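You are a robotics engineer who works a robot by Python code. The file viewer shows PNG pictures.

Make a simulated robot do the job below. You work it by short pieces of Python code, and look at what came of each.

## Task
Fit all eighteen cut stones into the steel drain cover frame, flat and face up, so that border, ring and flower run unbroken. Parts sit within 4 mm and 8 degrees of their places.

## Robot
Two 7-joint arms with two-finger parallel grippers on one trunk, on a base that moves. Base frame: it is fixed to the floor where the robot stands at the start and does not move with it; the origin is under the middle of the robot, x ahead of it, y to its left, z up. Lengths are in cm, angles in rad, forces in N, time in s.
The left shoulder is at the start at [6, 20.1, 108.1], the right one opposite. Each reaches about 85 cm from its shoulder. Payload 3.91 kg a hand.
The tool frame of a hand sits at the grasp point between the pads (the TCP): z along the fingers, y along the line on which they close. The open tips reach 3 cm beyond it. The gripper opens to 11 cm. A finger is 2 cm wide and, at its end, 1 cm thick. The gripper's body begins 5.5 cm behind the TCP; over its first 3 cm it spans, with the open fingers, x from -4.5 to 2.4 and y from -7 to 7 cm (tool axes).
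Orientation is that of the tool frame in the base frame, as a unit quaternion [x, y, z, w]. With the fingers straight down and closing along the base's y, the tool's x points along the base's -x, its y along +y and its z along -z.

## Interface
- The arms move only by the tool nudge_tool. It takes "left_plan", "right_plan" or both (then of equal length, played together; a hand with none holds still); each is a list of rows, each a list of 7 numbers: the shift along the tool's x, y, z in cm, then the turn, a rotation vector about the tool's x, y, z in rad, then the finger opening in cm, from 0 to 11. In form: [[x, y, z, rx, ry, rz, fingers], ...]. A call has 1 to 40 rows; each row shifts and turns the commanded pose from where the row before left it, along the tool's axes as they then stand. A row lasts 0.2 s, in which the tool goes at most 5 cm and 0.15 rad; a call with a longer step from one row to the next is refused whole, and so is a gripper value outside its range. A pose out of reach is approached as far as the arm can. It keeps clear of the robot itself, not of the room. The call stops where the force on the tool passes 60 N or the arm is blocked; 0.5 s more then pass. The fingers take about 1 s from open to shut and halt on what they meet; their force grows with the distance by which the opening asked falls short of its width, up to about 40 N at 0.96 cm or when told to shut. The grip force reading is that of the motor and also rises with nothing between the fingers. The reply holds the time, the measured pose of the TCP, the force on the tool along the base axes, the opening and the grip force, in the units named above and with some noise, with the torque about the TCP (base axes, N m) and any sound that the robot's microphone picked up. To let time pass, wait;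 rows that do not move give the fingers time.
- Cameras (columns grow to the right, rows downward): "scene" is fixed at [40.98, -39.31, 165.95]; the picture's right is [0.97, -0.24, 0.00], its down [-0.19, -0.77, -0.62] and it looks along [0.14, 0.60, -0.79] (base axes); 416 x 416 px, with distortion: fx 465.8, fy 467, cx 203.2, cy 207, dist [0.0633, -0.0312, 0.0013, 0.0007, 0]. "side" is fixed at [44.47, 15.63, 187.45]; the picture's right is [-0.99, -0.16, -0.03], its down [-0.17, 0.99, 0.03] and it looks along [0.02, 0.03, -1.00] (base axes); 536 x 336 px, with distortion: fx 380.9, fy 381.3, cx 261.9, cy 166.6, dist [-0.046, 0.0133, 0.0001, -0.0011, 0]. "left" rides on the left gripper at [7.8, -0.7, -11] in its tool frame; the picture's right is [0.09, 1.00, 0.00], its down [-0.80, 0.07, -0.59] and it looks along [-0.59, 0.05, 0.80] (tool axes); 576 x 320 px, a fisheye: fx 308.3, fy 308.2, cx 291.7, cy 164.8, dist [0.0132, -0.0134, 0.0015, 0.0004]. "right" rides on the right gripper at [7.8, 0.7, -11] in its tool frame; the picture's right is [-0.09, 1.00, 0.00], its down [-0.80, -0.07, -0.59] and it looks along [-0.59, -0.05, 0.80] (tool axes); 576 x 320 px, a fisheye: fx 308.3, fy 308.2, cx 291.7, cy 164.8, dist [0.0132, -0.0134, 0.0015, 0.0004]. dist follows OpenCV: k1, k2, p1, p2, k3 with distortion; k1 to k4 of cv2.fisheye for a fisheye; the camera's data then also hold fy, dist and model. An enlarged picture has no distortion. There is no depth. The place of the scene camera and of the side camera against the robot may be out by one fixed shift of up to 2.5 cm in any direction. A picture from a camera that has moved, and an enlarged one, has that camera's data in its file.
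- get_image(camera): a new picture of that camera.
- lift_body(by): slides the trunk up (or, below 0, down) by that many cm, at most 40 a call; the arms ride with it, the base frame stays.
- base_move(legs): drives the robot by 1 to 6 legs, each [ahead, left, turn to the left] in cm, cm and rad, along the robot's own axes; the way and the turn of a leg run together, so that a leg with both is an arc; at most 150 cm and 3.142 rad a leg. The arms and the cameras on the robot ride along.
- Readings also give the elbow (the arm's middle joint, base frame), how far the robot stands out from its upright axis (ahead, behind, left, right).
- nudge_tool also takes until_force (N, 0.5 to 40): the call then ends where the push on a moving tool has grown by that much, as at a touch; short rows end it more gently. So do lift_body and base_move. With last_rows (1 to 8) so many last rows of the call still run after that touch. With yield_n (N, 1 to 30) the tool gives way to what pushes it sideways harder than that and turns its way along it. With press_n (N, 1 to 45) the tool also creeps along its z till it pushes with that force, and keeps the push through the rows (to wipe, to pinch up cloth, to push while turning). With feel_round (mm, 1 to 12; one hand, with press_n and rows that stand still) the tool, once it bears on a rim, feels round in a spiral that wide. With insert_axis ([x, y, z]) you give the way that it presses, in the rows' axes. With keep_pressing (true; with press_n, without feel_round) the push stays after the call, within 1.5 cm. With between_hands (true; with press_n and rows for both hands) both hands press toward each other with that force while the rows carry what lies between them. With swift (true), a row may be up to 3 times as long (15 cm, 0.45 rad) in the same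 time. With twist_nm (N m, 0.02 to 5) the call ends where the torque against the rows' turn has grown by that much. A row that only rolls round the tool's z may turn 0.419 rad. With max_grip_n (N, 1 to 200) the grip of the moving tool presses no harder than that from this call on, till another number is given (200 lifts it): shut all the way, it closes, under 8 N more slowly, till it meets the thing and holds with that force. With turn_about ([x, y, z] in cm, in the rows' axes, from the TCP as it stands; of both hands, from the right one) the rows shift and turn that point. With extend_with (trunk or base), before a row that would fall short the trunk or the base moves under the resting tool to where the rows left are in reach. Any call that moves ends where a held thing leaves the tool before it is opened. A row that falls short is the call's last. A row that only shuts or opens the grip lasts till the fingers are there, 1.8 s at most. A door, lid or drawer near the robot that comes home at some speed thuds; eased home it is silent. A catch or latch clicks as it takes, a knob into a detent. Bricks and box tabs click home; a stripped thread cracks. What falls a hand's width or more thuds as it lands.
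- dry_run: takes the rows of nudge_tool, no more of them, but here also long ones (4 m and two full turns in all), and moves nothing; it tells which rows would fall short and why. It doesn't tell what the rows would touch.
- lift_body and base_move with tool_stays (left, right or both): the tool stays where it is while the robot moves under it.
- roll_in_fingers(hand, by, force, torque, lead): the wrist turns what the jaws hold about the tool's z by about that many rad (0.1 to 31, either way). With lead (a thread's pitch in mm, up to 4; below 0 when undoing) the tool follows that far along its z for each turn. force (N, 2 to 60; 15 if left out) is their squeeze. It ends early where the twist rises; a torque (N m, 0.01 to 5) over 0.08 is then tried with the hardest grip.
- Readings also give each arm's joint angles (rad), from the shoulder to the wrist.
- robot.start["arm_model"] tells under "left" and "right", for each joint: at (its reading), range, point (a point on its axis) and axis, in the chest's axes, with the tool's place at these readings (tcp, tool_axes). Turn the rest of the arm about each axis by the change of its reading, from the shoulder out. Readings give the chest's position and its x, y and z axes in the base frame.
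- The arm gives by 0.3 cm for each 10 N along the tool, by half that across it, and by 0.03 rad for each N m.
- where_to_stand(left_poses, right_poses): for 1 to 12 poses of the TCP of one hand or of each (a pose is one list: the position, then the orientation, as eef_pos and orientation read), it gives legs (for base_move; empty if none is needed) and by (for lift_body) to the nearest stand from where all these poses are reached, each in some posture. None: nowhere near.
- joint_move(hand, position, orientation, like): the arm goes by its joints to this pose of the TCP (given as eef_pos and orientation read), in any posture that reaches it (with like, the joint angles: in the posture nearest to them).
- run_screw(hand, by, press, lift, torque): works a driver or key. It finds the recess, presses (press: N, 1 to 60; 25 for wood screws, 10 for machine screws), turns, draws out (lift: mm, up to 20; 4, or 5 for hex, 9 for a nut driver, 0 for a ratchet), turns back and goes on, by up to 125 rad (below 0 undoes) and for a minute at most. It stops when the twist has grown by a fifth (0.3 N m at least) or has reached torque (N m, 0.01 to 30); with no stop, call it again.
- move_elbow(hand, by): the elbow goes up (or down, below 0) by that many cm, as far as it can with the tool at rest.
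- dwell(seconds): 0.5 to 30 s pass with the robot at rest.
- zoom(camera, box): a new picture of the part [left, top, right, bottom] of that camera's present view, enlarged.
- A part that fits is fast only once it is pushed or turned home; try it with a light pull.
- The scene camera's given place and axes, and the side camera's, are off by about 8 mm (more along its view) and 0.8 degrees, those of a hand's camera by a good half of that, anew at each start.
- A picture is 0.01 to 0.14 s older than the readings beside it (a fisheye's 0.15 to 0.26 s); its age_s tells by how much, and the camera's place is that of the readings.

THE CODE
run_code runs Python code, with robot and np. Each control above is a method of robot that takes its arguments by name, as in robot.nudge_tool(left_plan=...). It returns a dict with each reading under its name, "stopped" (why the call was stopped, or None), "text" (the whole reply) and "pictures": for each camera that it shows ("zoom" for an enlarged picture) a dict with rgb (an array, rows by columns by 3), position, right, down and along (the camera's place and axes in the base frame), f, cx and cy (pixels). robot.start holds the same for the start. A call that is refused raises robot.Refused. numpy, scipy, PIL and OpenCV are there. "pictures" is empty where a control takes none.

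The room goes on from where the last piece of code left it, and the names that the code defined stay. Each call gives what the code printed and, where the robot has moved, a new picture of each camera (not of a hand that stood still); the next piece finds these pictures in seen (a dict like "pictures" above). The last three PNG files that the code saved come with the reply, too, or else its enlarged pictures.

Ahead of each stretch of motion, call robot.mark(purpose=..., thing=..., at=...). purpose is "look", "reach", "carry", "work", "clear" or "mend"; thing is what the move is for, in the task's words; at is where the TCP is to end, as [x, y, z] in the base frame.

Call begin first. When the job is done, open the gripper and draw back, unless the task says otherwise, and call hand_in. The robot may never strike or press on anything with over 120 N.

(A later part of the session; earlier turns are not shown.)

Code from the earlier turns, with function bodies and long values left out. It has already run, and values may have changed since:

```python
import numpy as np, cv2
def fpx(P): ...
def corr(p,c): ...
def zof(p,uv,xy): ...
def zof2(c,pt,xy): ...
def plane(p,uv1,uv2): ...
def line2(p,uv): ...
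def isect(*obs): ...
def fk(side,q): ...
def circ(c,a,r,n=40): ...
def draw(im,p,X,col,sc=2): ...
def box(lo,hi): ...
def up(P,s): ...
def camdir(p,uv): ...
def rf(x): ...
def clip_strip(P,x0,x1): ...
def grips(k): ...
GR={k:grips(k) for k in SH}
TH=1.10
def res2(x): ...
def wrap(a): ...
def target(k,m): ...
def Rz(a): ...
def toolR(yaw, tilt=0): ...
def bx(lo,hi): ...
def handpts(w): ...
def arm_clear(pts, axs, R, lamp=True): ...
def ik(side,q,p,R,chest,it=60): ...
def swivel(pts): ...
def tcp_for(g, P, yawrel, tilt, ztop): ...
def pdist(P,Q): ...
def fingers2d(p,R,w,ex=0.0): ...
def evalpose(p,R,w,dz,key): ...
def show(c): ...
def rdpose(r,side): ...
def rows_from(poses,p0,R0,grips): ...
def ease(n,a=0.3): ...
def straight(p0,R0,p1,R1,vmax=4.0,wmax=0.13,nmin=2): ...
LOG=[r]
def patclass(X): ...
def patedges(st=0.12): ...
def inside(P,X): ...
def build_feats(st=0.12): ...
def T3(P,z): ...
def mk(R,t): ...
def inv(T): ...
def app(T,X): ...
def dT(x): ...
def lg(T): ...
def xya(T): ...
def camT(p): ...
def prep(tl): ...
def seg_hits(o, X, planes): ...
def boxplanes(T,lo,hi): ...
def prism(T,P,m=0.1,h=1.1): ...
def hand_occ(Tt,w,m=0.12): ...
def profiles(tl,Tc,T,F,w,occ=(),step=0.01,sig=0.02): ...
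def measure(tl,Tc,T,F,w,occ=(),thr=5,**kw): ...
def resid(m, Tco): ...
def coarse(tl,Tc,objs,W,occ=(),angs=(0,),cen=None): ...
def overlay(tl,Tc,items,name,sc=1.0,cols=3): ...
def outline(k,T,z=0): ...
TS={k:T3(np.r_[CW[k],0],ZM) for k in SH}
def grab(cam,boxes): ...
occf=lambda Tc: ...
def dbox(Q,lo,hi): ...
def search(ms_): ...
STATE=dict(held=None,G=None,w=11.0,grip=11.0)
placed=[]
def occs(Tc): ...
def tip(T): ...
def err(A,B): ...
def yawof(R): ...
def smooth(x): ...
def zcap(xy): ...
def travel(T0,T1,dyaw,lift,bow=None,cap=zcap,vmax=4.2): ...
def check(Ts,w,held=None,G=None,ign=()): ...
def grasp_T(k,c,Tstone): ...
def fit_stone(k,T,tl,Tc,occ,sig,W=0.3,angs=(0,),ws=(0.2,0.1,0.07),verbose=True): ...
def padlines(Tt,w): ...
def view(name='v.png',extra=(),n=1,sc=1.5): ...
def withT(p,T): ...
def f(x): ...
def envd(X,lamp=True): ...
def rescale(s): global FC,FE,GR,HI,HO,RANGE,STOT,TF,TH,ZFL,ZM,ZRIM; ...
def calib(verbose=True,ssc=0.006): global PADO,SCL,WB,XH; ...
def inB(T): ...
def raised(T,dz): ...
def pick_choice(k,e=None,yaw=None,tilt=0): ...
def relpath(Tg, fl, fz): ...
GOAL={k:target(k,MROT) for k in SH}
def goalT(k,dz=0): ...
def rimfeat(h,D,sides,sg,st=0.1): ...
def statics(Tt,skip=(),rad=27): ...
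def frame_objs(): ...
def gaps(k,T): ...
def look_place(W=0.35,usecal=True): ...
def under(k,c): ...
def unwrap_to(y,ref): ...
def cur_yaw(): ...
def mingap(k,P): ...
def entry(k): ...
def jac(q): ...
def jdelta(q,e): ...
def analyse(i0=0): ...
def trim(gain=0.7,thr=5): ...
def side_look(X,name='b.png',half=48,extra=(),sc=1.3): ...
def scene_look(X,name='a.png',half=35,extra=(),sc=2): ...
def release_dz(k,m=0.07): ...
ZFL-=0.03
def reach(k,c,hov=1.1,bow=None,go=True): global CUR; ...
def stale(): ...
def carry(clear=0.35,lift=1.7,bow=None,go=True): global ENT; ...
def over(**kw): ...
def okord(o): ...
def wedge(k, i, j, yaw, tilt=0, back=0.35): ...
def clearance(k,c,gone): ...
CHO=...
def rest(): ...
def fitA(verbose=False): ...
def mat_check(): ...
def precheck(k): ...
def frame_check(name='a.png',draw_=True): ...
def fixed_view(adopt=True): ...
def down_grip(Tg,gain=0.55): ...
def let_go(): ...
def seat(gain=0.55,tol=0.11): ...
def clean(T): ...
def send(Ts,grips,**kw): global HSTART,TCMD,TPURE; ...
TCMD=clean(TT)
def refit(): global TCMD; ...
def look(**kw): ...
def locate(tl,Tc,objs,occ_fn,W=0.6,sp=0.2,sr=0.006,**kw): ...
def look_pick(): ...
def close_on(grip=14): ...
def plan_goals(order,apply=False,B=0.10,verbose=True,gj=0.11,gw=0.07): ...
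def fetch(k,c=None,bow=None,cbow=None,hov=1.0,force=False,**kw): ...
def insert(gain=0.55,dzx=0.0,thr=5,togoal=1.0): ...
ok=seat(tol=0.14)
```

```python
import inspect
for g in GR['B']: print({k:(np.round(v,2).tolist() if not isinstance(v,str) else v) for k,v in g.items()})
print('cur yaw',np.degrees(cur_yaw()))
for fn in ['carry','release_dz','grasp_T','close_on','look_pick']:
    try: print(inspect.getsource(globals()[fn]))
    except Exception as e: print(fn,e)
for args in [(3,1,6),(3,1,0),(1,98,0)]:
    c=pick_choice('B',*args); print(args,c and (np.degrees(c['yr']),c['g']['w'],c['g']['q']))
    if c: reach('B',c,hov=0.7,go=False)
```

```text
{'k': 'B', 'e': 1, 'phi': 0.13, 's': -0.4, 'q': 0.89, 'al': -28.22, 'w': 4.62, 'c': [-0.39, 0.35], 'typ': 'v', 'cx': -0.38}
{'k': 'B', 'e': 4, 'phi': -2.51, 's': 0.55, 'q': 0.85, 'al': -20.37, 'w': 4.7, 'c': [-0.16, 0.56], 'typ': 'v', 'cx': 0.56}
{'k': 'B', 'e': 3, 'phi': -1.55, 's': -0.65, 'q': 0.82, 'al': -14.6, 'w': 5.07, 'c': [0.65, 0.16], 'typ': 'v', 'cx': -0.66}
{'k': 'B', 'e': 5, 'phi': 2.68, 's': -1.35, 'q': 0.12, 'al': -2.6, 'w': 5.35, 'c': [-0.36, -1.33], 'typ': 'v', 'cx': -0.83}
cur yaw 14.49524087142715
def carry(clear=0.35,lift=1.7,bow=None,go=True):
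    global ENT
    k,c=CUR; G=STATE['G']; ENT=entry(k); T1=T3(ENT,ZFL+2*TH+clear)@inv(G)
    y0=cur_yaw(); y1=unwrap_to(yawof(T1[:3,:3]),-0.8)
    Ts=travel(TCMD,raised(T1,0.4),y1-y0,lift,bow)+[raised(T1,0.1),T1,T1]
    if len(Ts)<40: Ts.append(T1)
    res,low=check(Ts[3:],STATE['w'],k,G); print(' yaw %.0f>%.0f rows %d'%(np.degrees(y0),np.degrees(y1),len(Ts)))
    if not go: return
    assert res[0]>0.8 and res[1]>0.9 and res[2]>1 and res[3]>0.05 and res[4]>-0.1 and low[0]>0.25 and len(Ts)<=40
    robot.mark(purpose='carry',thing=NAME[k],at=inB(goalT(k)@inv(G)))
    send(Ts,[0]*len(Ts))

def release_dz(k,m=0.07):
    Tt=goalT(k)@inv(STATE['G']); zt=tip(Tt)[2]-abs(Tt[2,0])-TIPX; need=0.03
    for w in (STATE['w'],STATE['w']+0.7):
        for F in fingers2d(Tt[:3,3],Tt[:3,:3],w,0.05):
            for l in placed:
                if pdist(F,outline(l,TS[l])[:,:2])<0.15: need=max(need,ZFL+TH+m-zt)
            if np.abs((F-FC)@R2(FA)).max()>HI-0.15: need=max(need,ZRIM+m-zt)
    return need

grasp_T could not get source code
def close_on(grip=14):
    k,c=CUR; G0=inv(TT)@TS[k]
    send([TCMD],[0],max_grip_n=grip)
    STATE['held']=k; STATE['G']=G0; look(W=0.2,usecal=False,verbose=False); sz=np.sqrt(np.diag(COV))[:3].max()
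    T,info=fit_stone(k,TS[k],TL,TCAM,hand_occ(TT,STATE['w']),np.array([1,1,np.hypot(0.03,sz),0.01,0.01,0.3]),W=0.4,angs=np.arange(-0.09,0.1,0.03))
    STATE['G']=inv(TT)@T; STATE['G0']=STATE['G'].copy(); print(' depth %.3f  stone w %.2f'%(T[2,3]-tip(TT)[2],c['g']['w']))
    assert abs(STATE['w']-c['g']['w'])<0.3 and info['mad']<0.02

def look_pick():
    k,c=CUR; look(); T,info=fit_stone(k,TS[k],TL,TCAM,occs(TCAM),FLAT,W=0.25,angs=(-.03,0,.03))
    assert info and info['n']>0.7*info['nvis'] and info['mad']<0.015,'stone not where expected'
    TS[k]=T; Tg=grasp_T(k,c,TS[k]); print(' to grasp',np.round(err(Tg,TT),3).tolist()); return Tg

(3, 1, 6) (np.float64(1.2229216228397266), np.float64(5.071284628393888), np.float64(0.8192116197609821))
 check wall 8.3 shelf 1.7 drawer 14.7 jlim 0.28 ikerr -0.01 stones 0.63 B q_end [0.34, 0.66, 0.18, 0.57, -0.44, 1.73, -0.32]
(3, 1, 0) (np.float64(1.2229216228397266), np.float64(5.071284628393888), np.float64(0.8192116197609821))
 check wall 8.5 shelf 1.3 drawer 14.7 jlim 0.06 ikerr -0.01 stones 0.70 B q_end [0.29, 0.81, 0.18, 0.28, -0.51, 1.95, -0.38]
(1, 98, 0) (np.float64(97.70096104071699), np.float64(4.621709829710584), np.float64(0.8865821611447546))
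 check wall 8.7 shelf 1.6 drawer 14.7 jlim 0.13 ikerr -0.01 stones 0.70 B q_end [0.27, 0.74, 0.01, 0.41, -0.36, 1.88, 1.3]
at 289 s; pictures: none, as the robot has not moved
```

```python
for args in [(3,1,6),(3,1,4),(1,98,0)]:
    c=pick_choice('B',*args); Tg=grasp_T('B',c,TS['B']); G=inv(Tg)@TS['B']
    T1=T3(GOAL['B'],ZFL+2*TH+0.4)@inv(G)
    y0=c['yr']; y1=unwrap_to(yawof(T1[:3,:3]),-0.8)
    sv=dict(STATE); STATE['G']=G; STATE['w']=c['g']['w']-0.08
    print(args,'yaw',np.degrees([y0,y1]).round(),'release dz %.2f'%release_dz('B'),'tip',tip(Tg).round(2), 'depth %.2f'%(TS['B'][2,3]-tip(Tg)[2]))
    STATE.update(sv)
    Ts=travel(Tg,raised(T1,0.4),y1-y0,0.9,None); print(len(Ts), [round(tip(T)[2],2) for T in Ts])
print(gaps('B',goalT('B')), entry('B'))
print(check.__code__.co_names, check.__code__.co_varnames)
```

```text
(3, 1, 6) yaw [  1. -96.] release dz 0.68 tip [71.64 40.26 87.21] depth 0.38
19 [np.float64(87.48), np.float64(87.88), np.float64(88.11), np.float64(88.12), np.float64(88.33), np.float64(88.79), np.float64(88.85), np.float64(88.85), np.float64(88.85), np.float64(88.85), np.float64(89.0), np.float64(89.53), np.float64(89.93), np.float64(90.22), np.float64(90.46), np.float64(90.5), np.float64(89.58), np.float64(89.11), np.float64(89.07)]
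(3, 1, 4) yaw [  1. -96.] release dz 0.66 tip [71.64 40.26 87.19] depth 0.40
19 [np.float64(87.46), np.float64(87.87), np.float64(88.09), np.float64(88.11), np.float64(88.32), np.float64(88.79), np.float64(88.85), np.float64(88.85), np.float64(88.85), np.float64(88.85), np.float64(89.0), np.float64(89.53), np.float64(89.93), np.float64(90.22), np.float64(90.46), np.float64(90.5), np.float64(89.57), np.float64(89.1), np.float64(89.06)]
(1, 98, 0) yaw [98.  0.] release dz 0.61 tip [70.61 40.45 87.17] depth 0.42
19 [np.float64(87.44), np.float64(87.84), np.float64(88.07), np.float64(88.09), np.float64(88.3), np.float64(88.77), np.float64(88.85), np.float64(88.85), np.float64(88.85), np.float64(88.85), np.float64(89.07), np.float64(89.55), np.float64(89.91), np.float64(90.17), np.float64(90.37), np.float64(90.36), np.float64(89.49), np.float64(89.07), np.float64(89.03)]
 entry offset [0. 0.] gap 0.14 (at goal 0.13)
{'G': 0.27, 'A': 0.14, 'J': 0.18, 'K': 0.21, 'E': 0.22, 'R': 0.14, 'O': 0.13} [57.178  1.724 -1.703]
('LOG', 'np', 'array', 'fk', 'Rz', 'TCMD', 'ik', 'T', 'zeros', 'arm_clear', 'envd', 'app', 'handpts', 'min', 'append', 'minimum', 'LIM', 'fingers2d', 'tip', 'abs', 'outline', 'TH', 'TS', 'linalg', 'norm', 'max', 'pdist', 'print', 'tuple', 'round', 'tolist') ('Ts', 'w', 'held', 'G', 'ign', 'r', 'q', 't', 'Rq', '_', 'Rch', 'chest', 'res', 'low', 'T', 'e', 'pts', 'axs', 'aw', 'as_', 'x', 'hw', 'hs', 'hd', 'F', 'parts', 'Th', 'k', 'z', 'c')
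at 289 s; pictures: none, as the robot has not moved
```

```python
CHO['B']=pick_choice('B',3,1,6)
fetch('B',hov=0.7,lift=0.9,clear=0.4)
view(sc=0.8)
```

```text
precheck B [0.35, 0.96]
 check wall 8.3 shelf 1.7 drawer 14.7 jlim 0.28 ikerr -0.01 stones 0.63 B q_end [0.34, 0.66, 0.18, 0.57, -0.44, 1.73, -0.32]
 t=292.9 rows=20 w=5.99 gf=0.1 F= [-0.5, 0.1, 0.2] q [0.35, 0.65, 0.2, 0.58, -0.45, 1.72, -0.31] chest z 79.96 
locate n=208/214 mad=0.009 coarse [-0.06  0.09  0.  ] sd [0.044 0.045 0.028]
 vision-reading [0.011, -0.078, 0.049, 0.001, -0.0, -0.002]  vision-cmd [-0.125, 0.077, -0.122, 0.003, 0.0, 0.001]
  stone B n=208/214 mad=0.010 d= [-0.0, -0.001, -0.0, -0.0, 0.0, 0.003] sd [0.003, 0.003, 0.001, 0.0, 0.0, 0.002]
 to grasp [0.125, -0.076, -0.998, -0.003, -0.0, 0.002]
 overhead changes {} | last O [ 0.01 -0.05] {'Q': 0.13, 'K': 0.15, 'R': 0.25, 'near': 0.11}
B -0.70 B0.14
{'B': [-0.0, -0.0]}
 t=294.7 rows=5 w=5.99 gf=0.1 F= [0.0, -0.1, -0.2] q [0.35, 0.64, 0.2, 0.63, -0.44, 1.68, -0.3] chest z 79.96 
 at grasp [0.009, 0.023, 0.04, -0.004, -0.0, -0.0]
 t=296.3 rows=1 w=4.99 gf=11.9 F= [-0.8, -0.5, 2.1] q [0.35, 0.64, 0.2, 0.62, -0.44, 1.69, -0.3] chest z 79.96 
 (no landmarks: pose from readings)
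  stone B n=186/190 mad=0.009 d= [0.159, -0.05, -0.096, -0.007, -0.002, -0.002] sd [0.016, 0.004, 0.026, 0.005, 0.005, 0.003]
 depth 0.300  stone w 5.07
 entry offset [-0. -0.] gap 0.14 (at goal 0.14)
 check wall 8.5 shelf 1.8 drawer 15.3 jlim 0.29 ikerr -0.01 stones 0.40 A q_end [-0.05, 0.39, 0.68, 1.45, -0.43, 1.56, -0.94]
 yaw 1>-96 rows 23
 t=301.0 rows=23 w=4.99 gf=11.7 F= [-0.7, 0.0, -0.7] q [-0.04, 0.4, 0.69, 1.45, -0.43, 1.56, -0.93] chest z 80.01 
locate n=2402/2541 mad=0.009 coarse [-0.02 -0.02  0.  ] sd [0.009 0.008 0.004]
 vision-reading [0.028, 0.033, 0.003, -0.0, 0.001, 0.001]  vision-cmd [0.14, -0.099, -0.03, -0.004, -0.001, 0.001]
  stone B n=168/190 mad=0.008 d= [0.001, -0.001, -0.001, -0.004, -0.003, -0.002] sd [0.01, 0.004, 0.016, 0.005, 0.004, 0.003]
 off goal [0.14, -0.101, -0.037] above floor 1.494 tilt [0.003, 0.007] tip-top 1.196 gaps {'G': 0.27, 'A': -0.03, 'J': 0.05, 'K': 0.21, 'E': 0.11, 'R': 0.29, 'O': 0.29}
off entry [ 0.14  -0.098 -0.037] dz 0.59 slip [ 0.     0.001 -0.001 -0.004 -0.003 -0.002]
at 301 s; pictures: scene, left, side, v.png
```

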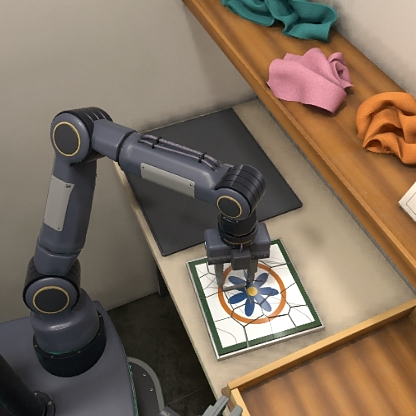

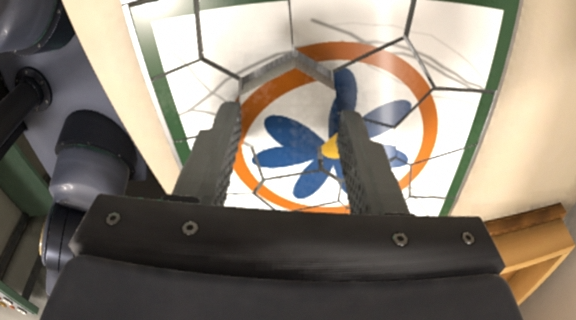

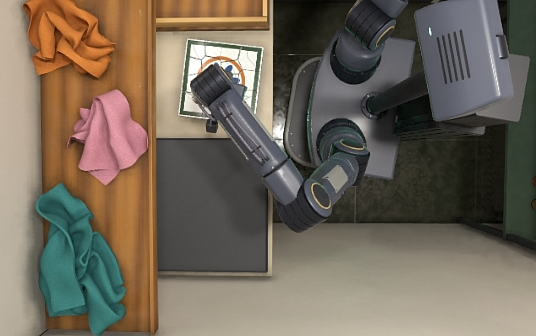

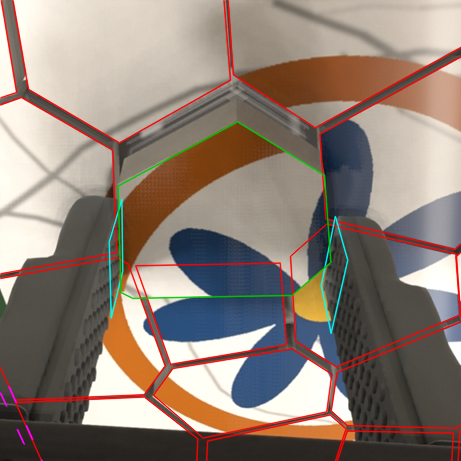

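```python
ok=seat(gain=0.68,tol=0.16)
print(ok, repr(rest()), placed)
view(sc=0.8)
```

```text
t=302.6 rows=7 w=4.99 gf=11.3 F= [0.1, 0.0, -0.1] q [-0.03, 0.4, 0.69, 1.48, -0.44, 1.54, -0.93] chest z 80.01 
locate n=2290/2405 mad=0.009 coarse [ 0.14 -0.07  0.  ] sd [0.009 0.008 0.004]
 vision-reading [-0.069, 0.004, -0.141, -0.001, 0.001, 0.001]  vision-cmd [0.109, -0.09, 0.016, -0.0, 0.001, 0.001]
  stone B n=167/190 mad=0.008 d= [-0.0, -0.002, -0.004, -0.001, 0.001, -0.0] sd [0.01, 0.004, 0.016, 0.005, 0.004, 0.003]
 off goal [0.03, -0.033, -0.017] above floor 0.621 tilt [0.003, -0.002] tip-top 0.322 gaps {'G': 0.28, 'A': 0.1, 'J': 0.15, 'K': 0.2, 'E': 0.18, 'R': 0.18, 'O': 0.17}
 t=303.6 rows=2 w=5.69 gf=0.0 F= [0.2, 0.4, -0.8] q [-0.04, 0.4, 0.69, 1.47, -0.44, 1.54, -0.93] chest z 80.01 
 SET B off goal [0.011, -0.03, 0.367] dz -0.063 tilt [0.009, 0.004] moved [-0.019, 0.003, 0.007] {'G': 0.28, 'A': 0.11, 'J': 0.19, 'K': 0.19, 'E': 0.17, 'R': 0.16, 'O': 0.17}
True '' ['P', 'M', 'H', 'L', 'G', 'F', 'I', 'Q', 'C', 'N', 'D', 'A', 'J', 'K', 'E', 'R', 'O', 'B']
at 304 s; pictures: scene, left, side, v.png
```

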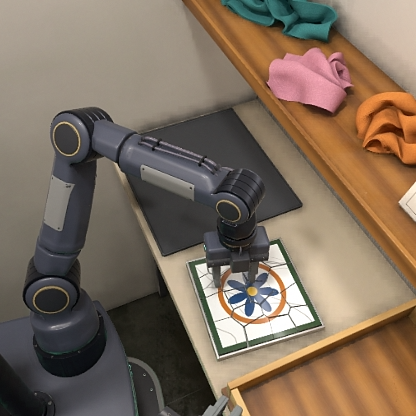

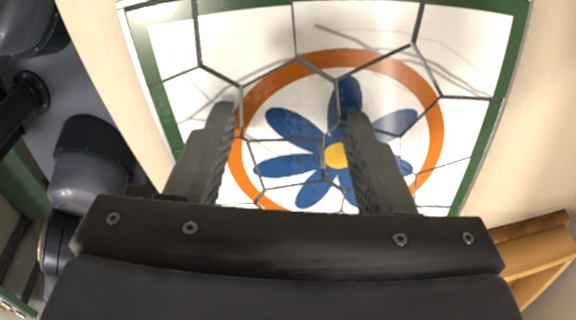

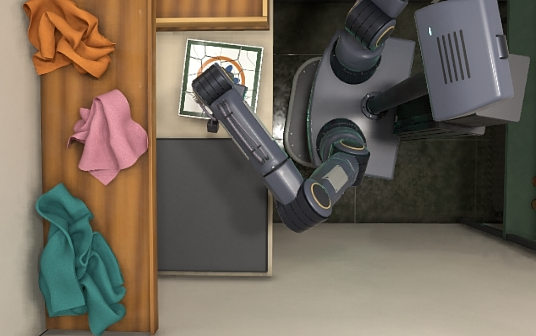

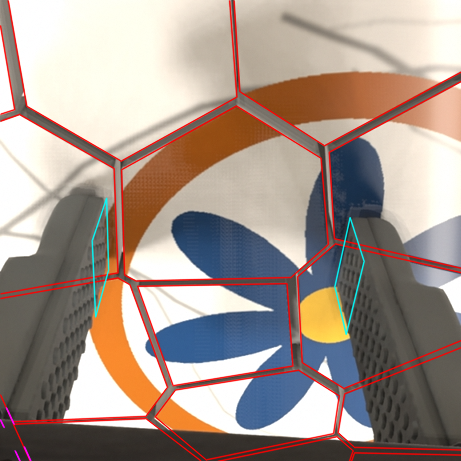

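```python
T0=TCMD.copy(); p0=T0[:3,3]; p1=np.array([49.0,21.0,p0[2]+12])
pts=[p0+[0,0,0.5],p0+[0,0,1.6]]
a=p0+[0,0,3.2]; pts.append(a)
ctrl=a+[-2.5,1.0,6.0]
for s in [0.13,0.28,0.43,0.57,0.70,0.81,0.90,0.96,0.99,1.0]:
    pts.append((1-s)**2*a+2*s*(1-s)*ctrl+s*s*p1)
Tb=[mk(T0[:3,:3],p) for p in pts]
print(np.round(np.linalg.norm(np.diff(np.array([p0]+pts),axis=0),axis=1),2))
print(check(Tb,8.0))
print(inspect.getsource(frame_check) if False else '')
```

```text
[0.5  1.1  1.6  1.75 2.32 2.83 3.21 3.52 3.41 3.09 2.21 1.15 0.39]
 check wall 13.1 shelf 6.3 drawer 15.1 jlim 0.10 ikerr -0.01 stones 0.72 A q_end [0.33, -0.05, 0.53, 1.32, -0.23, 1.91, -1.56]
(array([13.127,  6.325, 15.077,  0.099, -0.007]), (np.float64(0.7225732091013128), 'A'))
at 304 s; pictures: none, as the robot has not moved
```

```python
p1=np.array([49.0,21.0,p0[2]+10.5])
pts=[p0+[0,0,0.5],p0+[0,0,1.6],a]
for s in [0.13,0.28,0.43,0.57,0.70,0.81,0.90,0.96,0.99,1.0]:
    pts.append((1-s)**2*a+2*s*(1-s)*ctrl+s*s*p1)
Tb=[mk(T0[:3,:3],p) for p in pts]
res,low=check(Tb,8.0); assert res[0]>2 and res[1]>2 and res[3]>0.08
w0=STATE['grip']
robot.mark(purpose='clear',thing='drain cover frame with all eighteen stones',at=inB(Tb[-1]))
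r=send(Tb,[w0,w0]+[8.0]*(len(Tb)-2))
print(r['stopped'])
frame_check('final.png',False)
```

```text
check wall 13.1 shelf 6.3 drawer 15.1 jlim 0.15 ikerr -0.01 stones 0.72 A q_end [0.34, -0.07, 0.52, 1.38, -0.22, 1.86, -1.58]
 t=306.6 rows=13 w=7.97 gf=0.1 F= [0.4, -0.4, -0.9] q [0.31, -0.07, 0.48, 1.39, -0.22, 1.85, -1.58] chest z 80.01 
None
P off nominal: overhead [-0.05, -0.0, -0.05] n0.99 mad0.006 | scene [-0.05, 0.04, -0.08] n0.99 mad0.005
M off nominal: overhead [0.09, 0.07, -0.09] n0.93 mad0.006 | scene [0.08, 0.1, -0.11] n1.00 mad0.007
H off nominal: overhead [0.01, 0.03, 0.02] n0.98 mad0.005 | scene [0.01, 0.06, -0.01] n1.00 mad0.005
L off nominal: overhead [0.08, -0.02, 0.44] n0.89 mad0.004 | scene [0.07, 0.01, 0.36] n1.00 mad0.006
G off nominal: overhead [-0.01, 0.12, -0.14] n0.89 mad0.006 | scene [-0.03, 0.16, -0.15] n0.96 mad0.006
F off nominal: overhead [0.04, -0.12, 0.07] n0.91 mad0.009 | scene [0.03, -0.09, 0.08] n0.93 mad0.007
I off nominal: overhead [0.04, -0.01, -0.4] n1.00 mad0.007 | scene [0.04, 0.03, -0.37] n1.00 mad0.007
Q off nominal: overhead [0.02, -0.08, -0.88] n0.61 mad0.010 | scene [-0.01, -0.03, -1.02] n1.00 mad0.007
C off nominal: overhead [0.14, -0.09, 0.09] n0.97 mad0.007 | scene [0.14, -0.04, -0.01] n0.96 mad0.006
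N off nominal: overhead [-0.05, -0.02, 0.17] n1.00 mad0.010 | scene [-0.04, 0.03, 0.1] n1.00 mad0.008
D off nominal: overhead [0.07, -0.07, -0.49] n1.00 mad0.006 | scene [0.07, -0.03, -0.52] n1.00 mad0.007
A off nominal: overhead [0.1, 0.12, -0.01] n0.94 mad0.014 | scene [0.07, 0.16, 0.12] n0.98 mad0.009
J off nominal: overhead [0.01, 0.11, -0.07] n1.00 mad0.005 | scene [-0.01, 0.15, -0.05] n1.00 mad0.007
K off nominal: overhead [-0.02, -0.06, -0.05] n0.88 mad0.006 | scene [-0.04, -0.01, 0.04] n1.00 mad0.004
E off nominal: overhead [-0.0, -0.05, 0.06] n0.99 mad0.009 | scene [-0.03, -0.01, 0.03] n1.00 mad0.005
R off nominal: overhead [0.09, -0.0, 0.16] n0.92 mad0.009 | scene [0.07, 0.04, 0.11] n0.95 mad0.005
O off nominal: overhead [0.02, -0.07, 0.33] n0.79 mad0.009 | scene [-0.0, -0.02, 0.31] n1.00 mad0.006
B off nominal: overhead [0.02, -0.04, 0.46] n1.00 mad0.011 | scene [0.0, 0.01, 0.35] n1.00 mad0.009
at 307 s; pictures: scene, left, side, final.png
```

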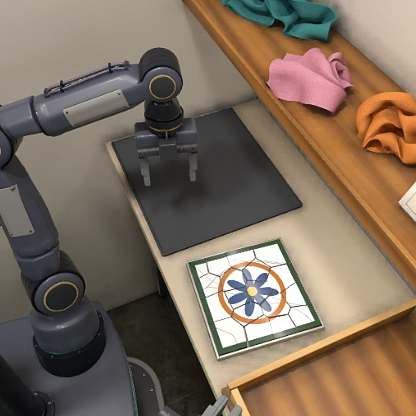

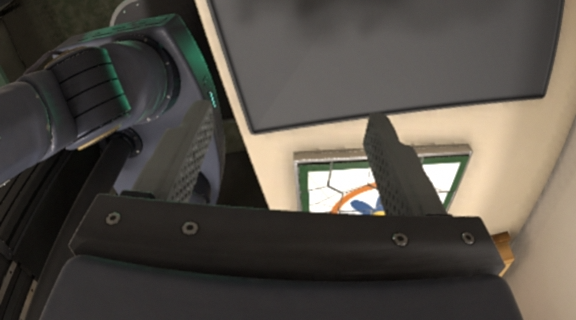

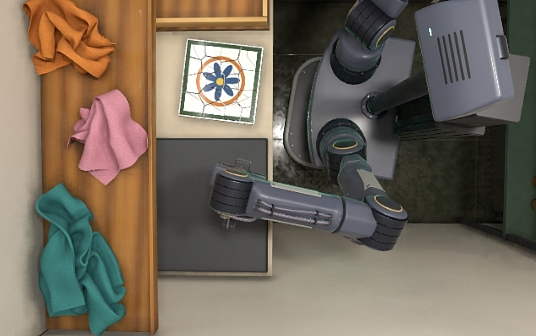

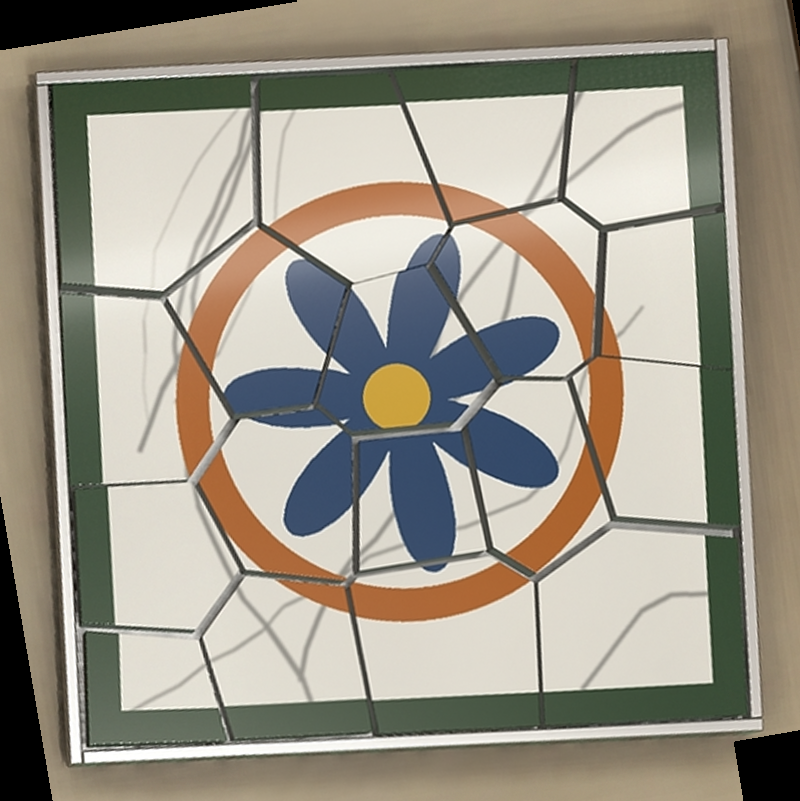

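```python
from PIL import Image
z=robot.zoom(camera='scene',box=[178,228,336,368])
Image.fromarray(list(z['pictures'].values())[0]['rgb']).save('oblique.png')
s0=robot.start['pictures']
def pad(a,h): return np.pad(a,((0,h-a.shape[0]),(0,0),(0,0)))
row0=np.hstack([s0['scene']['rgb'],pad(s0['side']['rgb'],416)]); row1=np.hstack([seen['scene']['rgb'],pad(seen['side']['rgb'],416)])
Image.fromarray(np.vstack([row0,row1]).astype(np.uint8)).save('cmp.png')
```

```text
at 307 s; pictures: oblique.png, cmp.png
```

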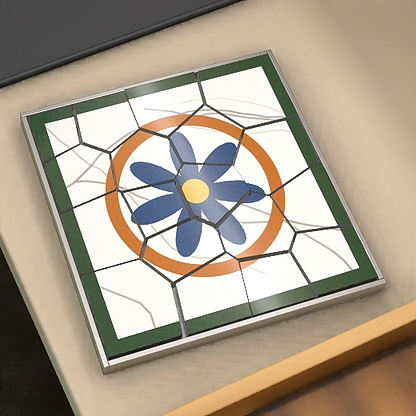

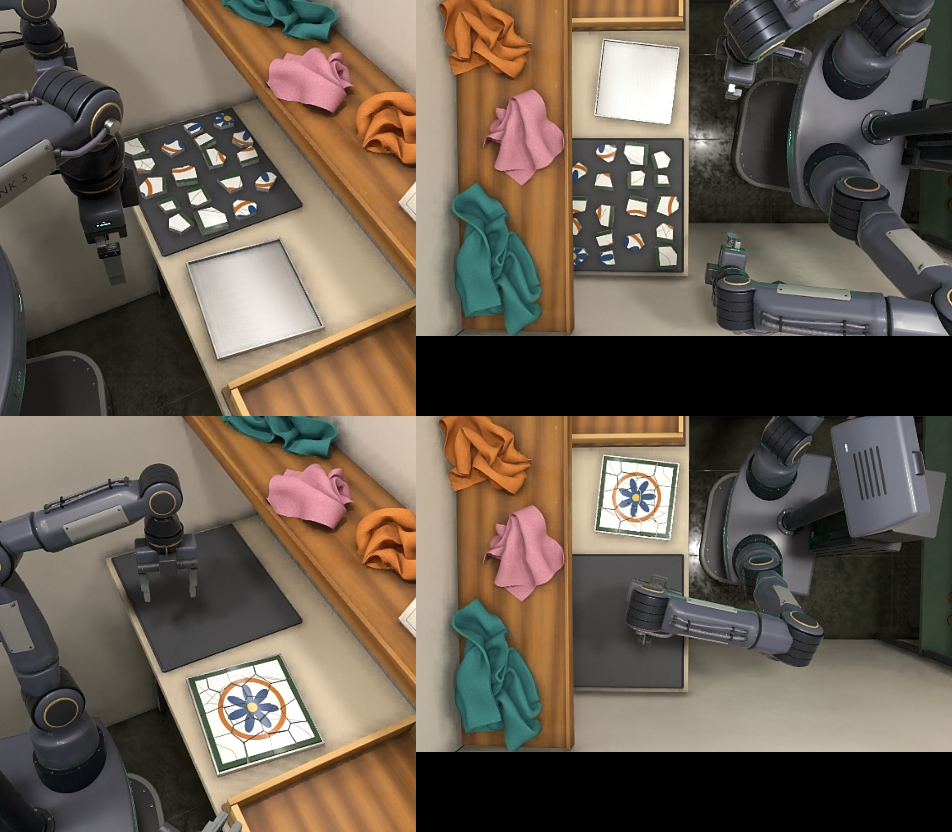

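```python
for nm,r in (('start',robot.start),('now',LOG[-1])):
    print(nm,{k:v for k,v in r.items() if any(s in k for s in ('eef_pos','open','grip','force'))})
```

```text
start {'left_eef_pos': [32.03, 36.82, 109.1], 'left_wrist_force': [0.0, 0.7, 0.1], 'left_finger_force': 0.2, 'right_eef_pos': [37.5, -3.6, 116.94], 'right_wrist_force': [0.7, 0.0, 0.8], 'right_finger_force': 0.1}
now {'left_eef_pos': [49.93, 20.76, 100.47], 'left_wrist_force': [0.4, -0.4, -0.9], 'left_finger_force': 0.1, 'right_eef_pos': [46.67, -27.27, 105.9], 'right_wrist_force': [-0.2, -1.1, -0.3], 'right_finger_force': 0.1}
at 307 s; pictures: none, as the robot has not moved
```

Request:
hand_in()

```text
Handed in.
```

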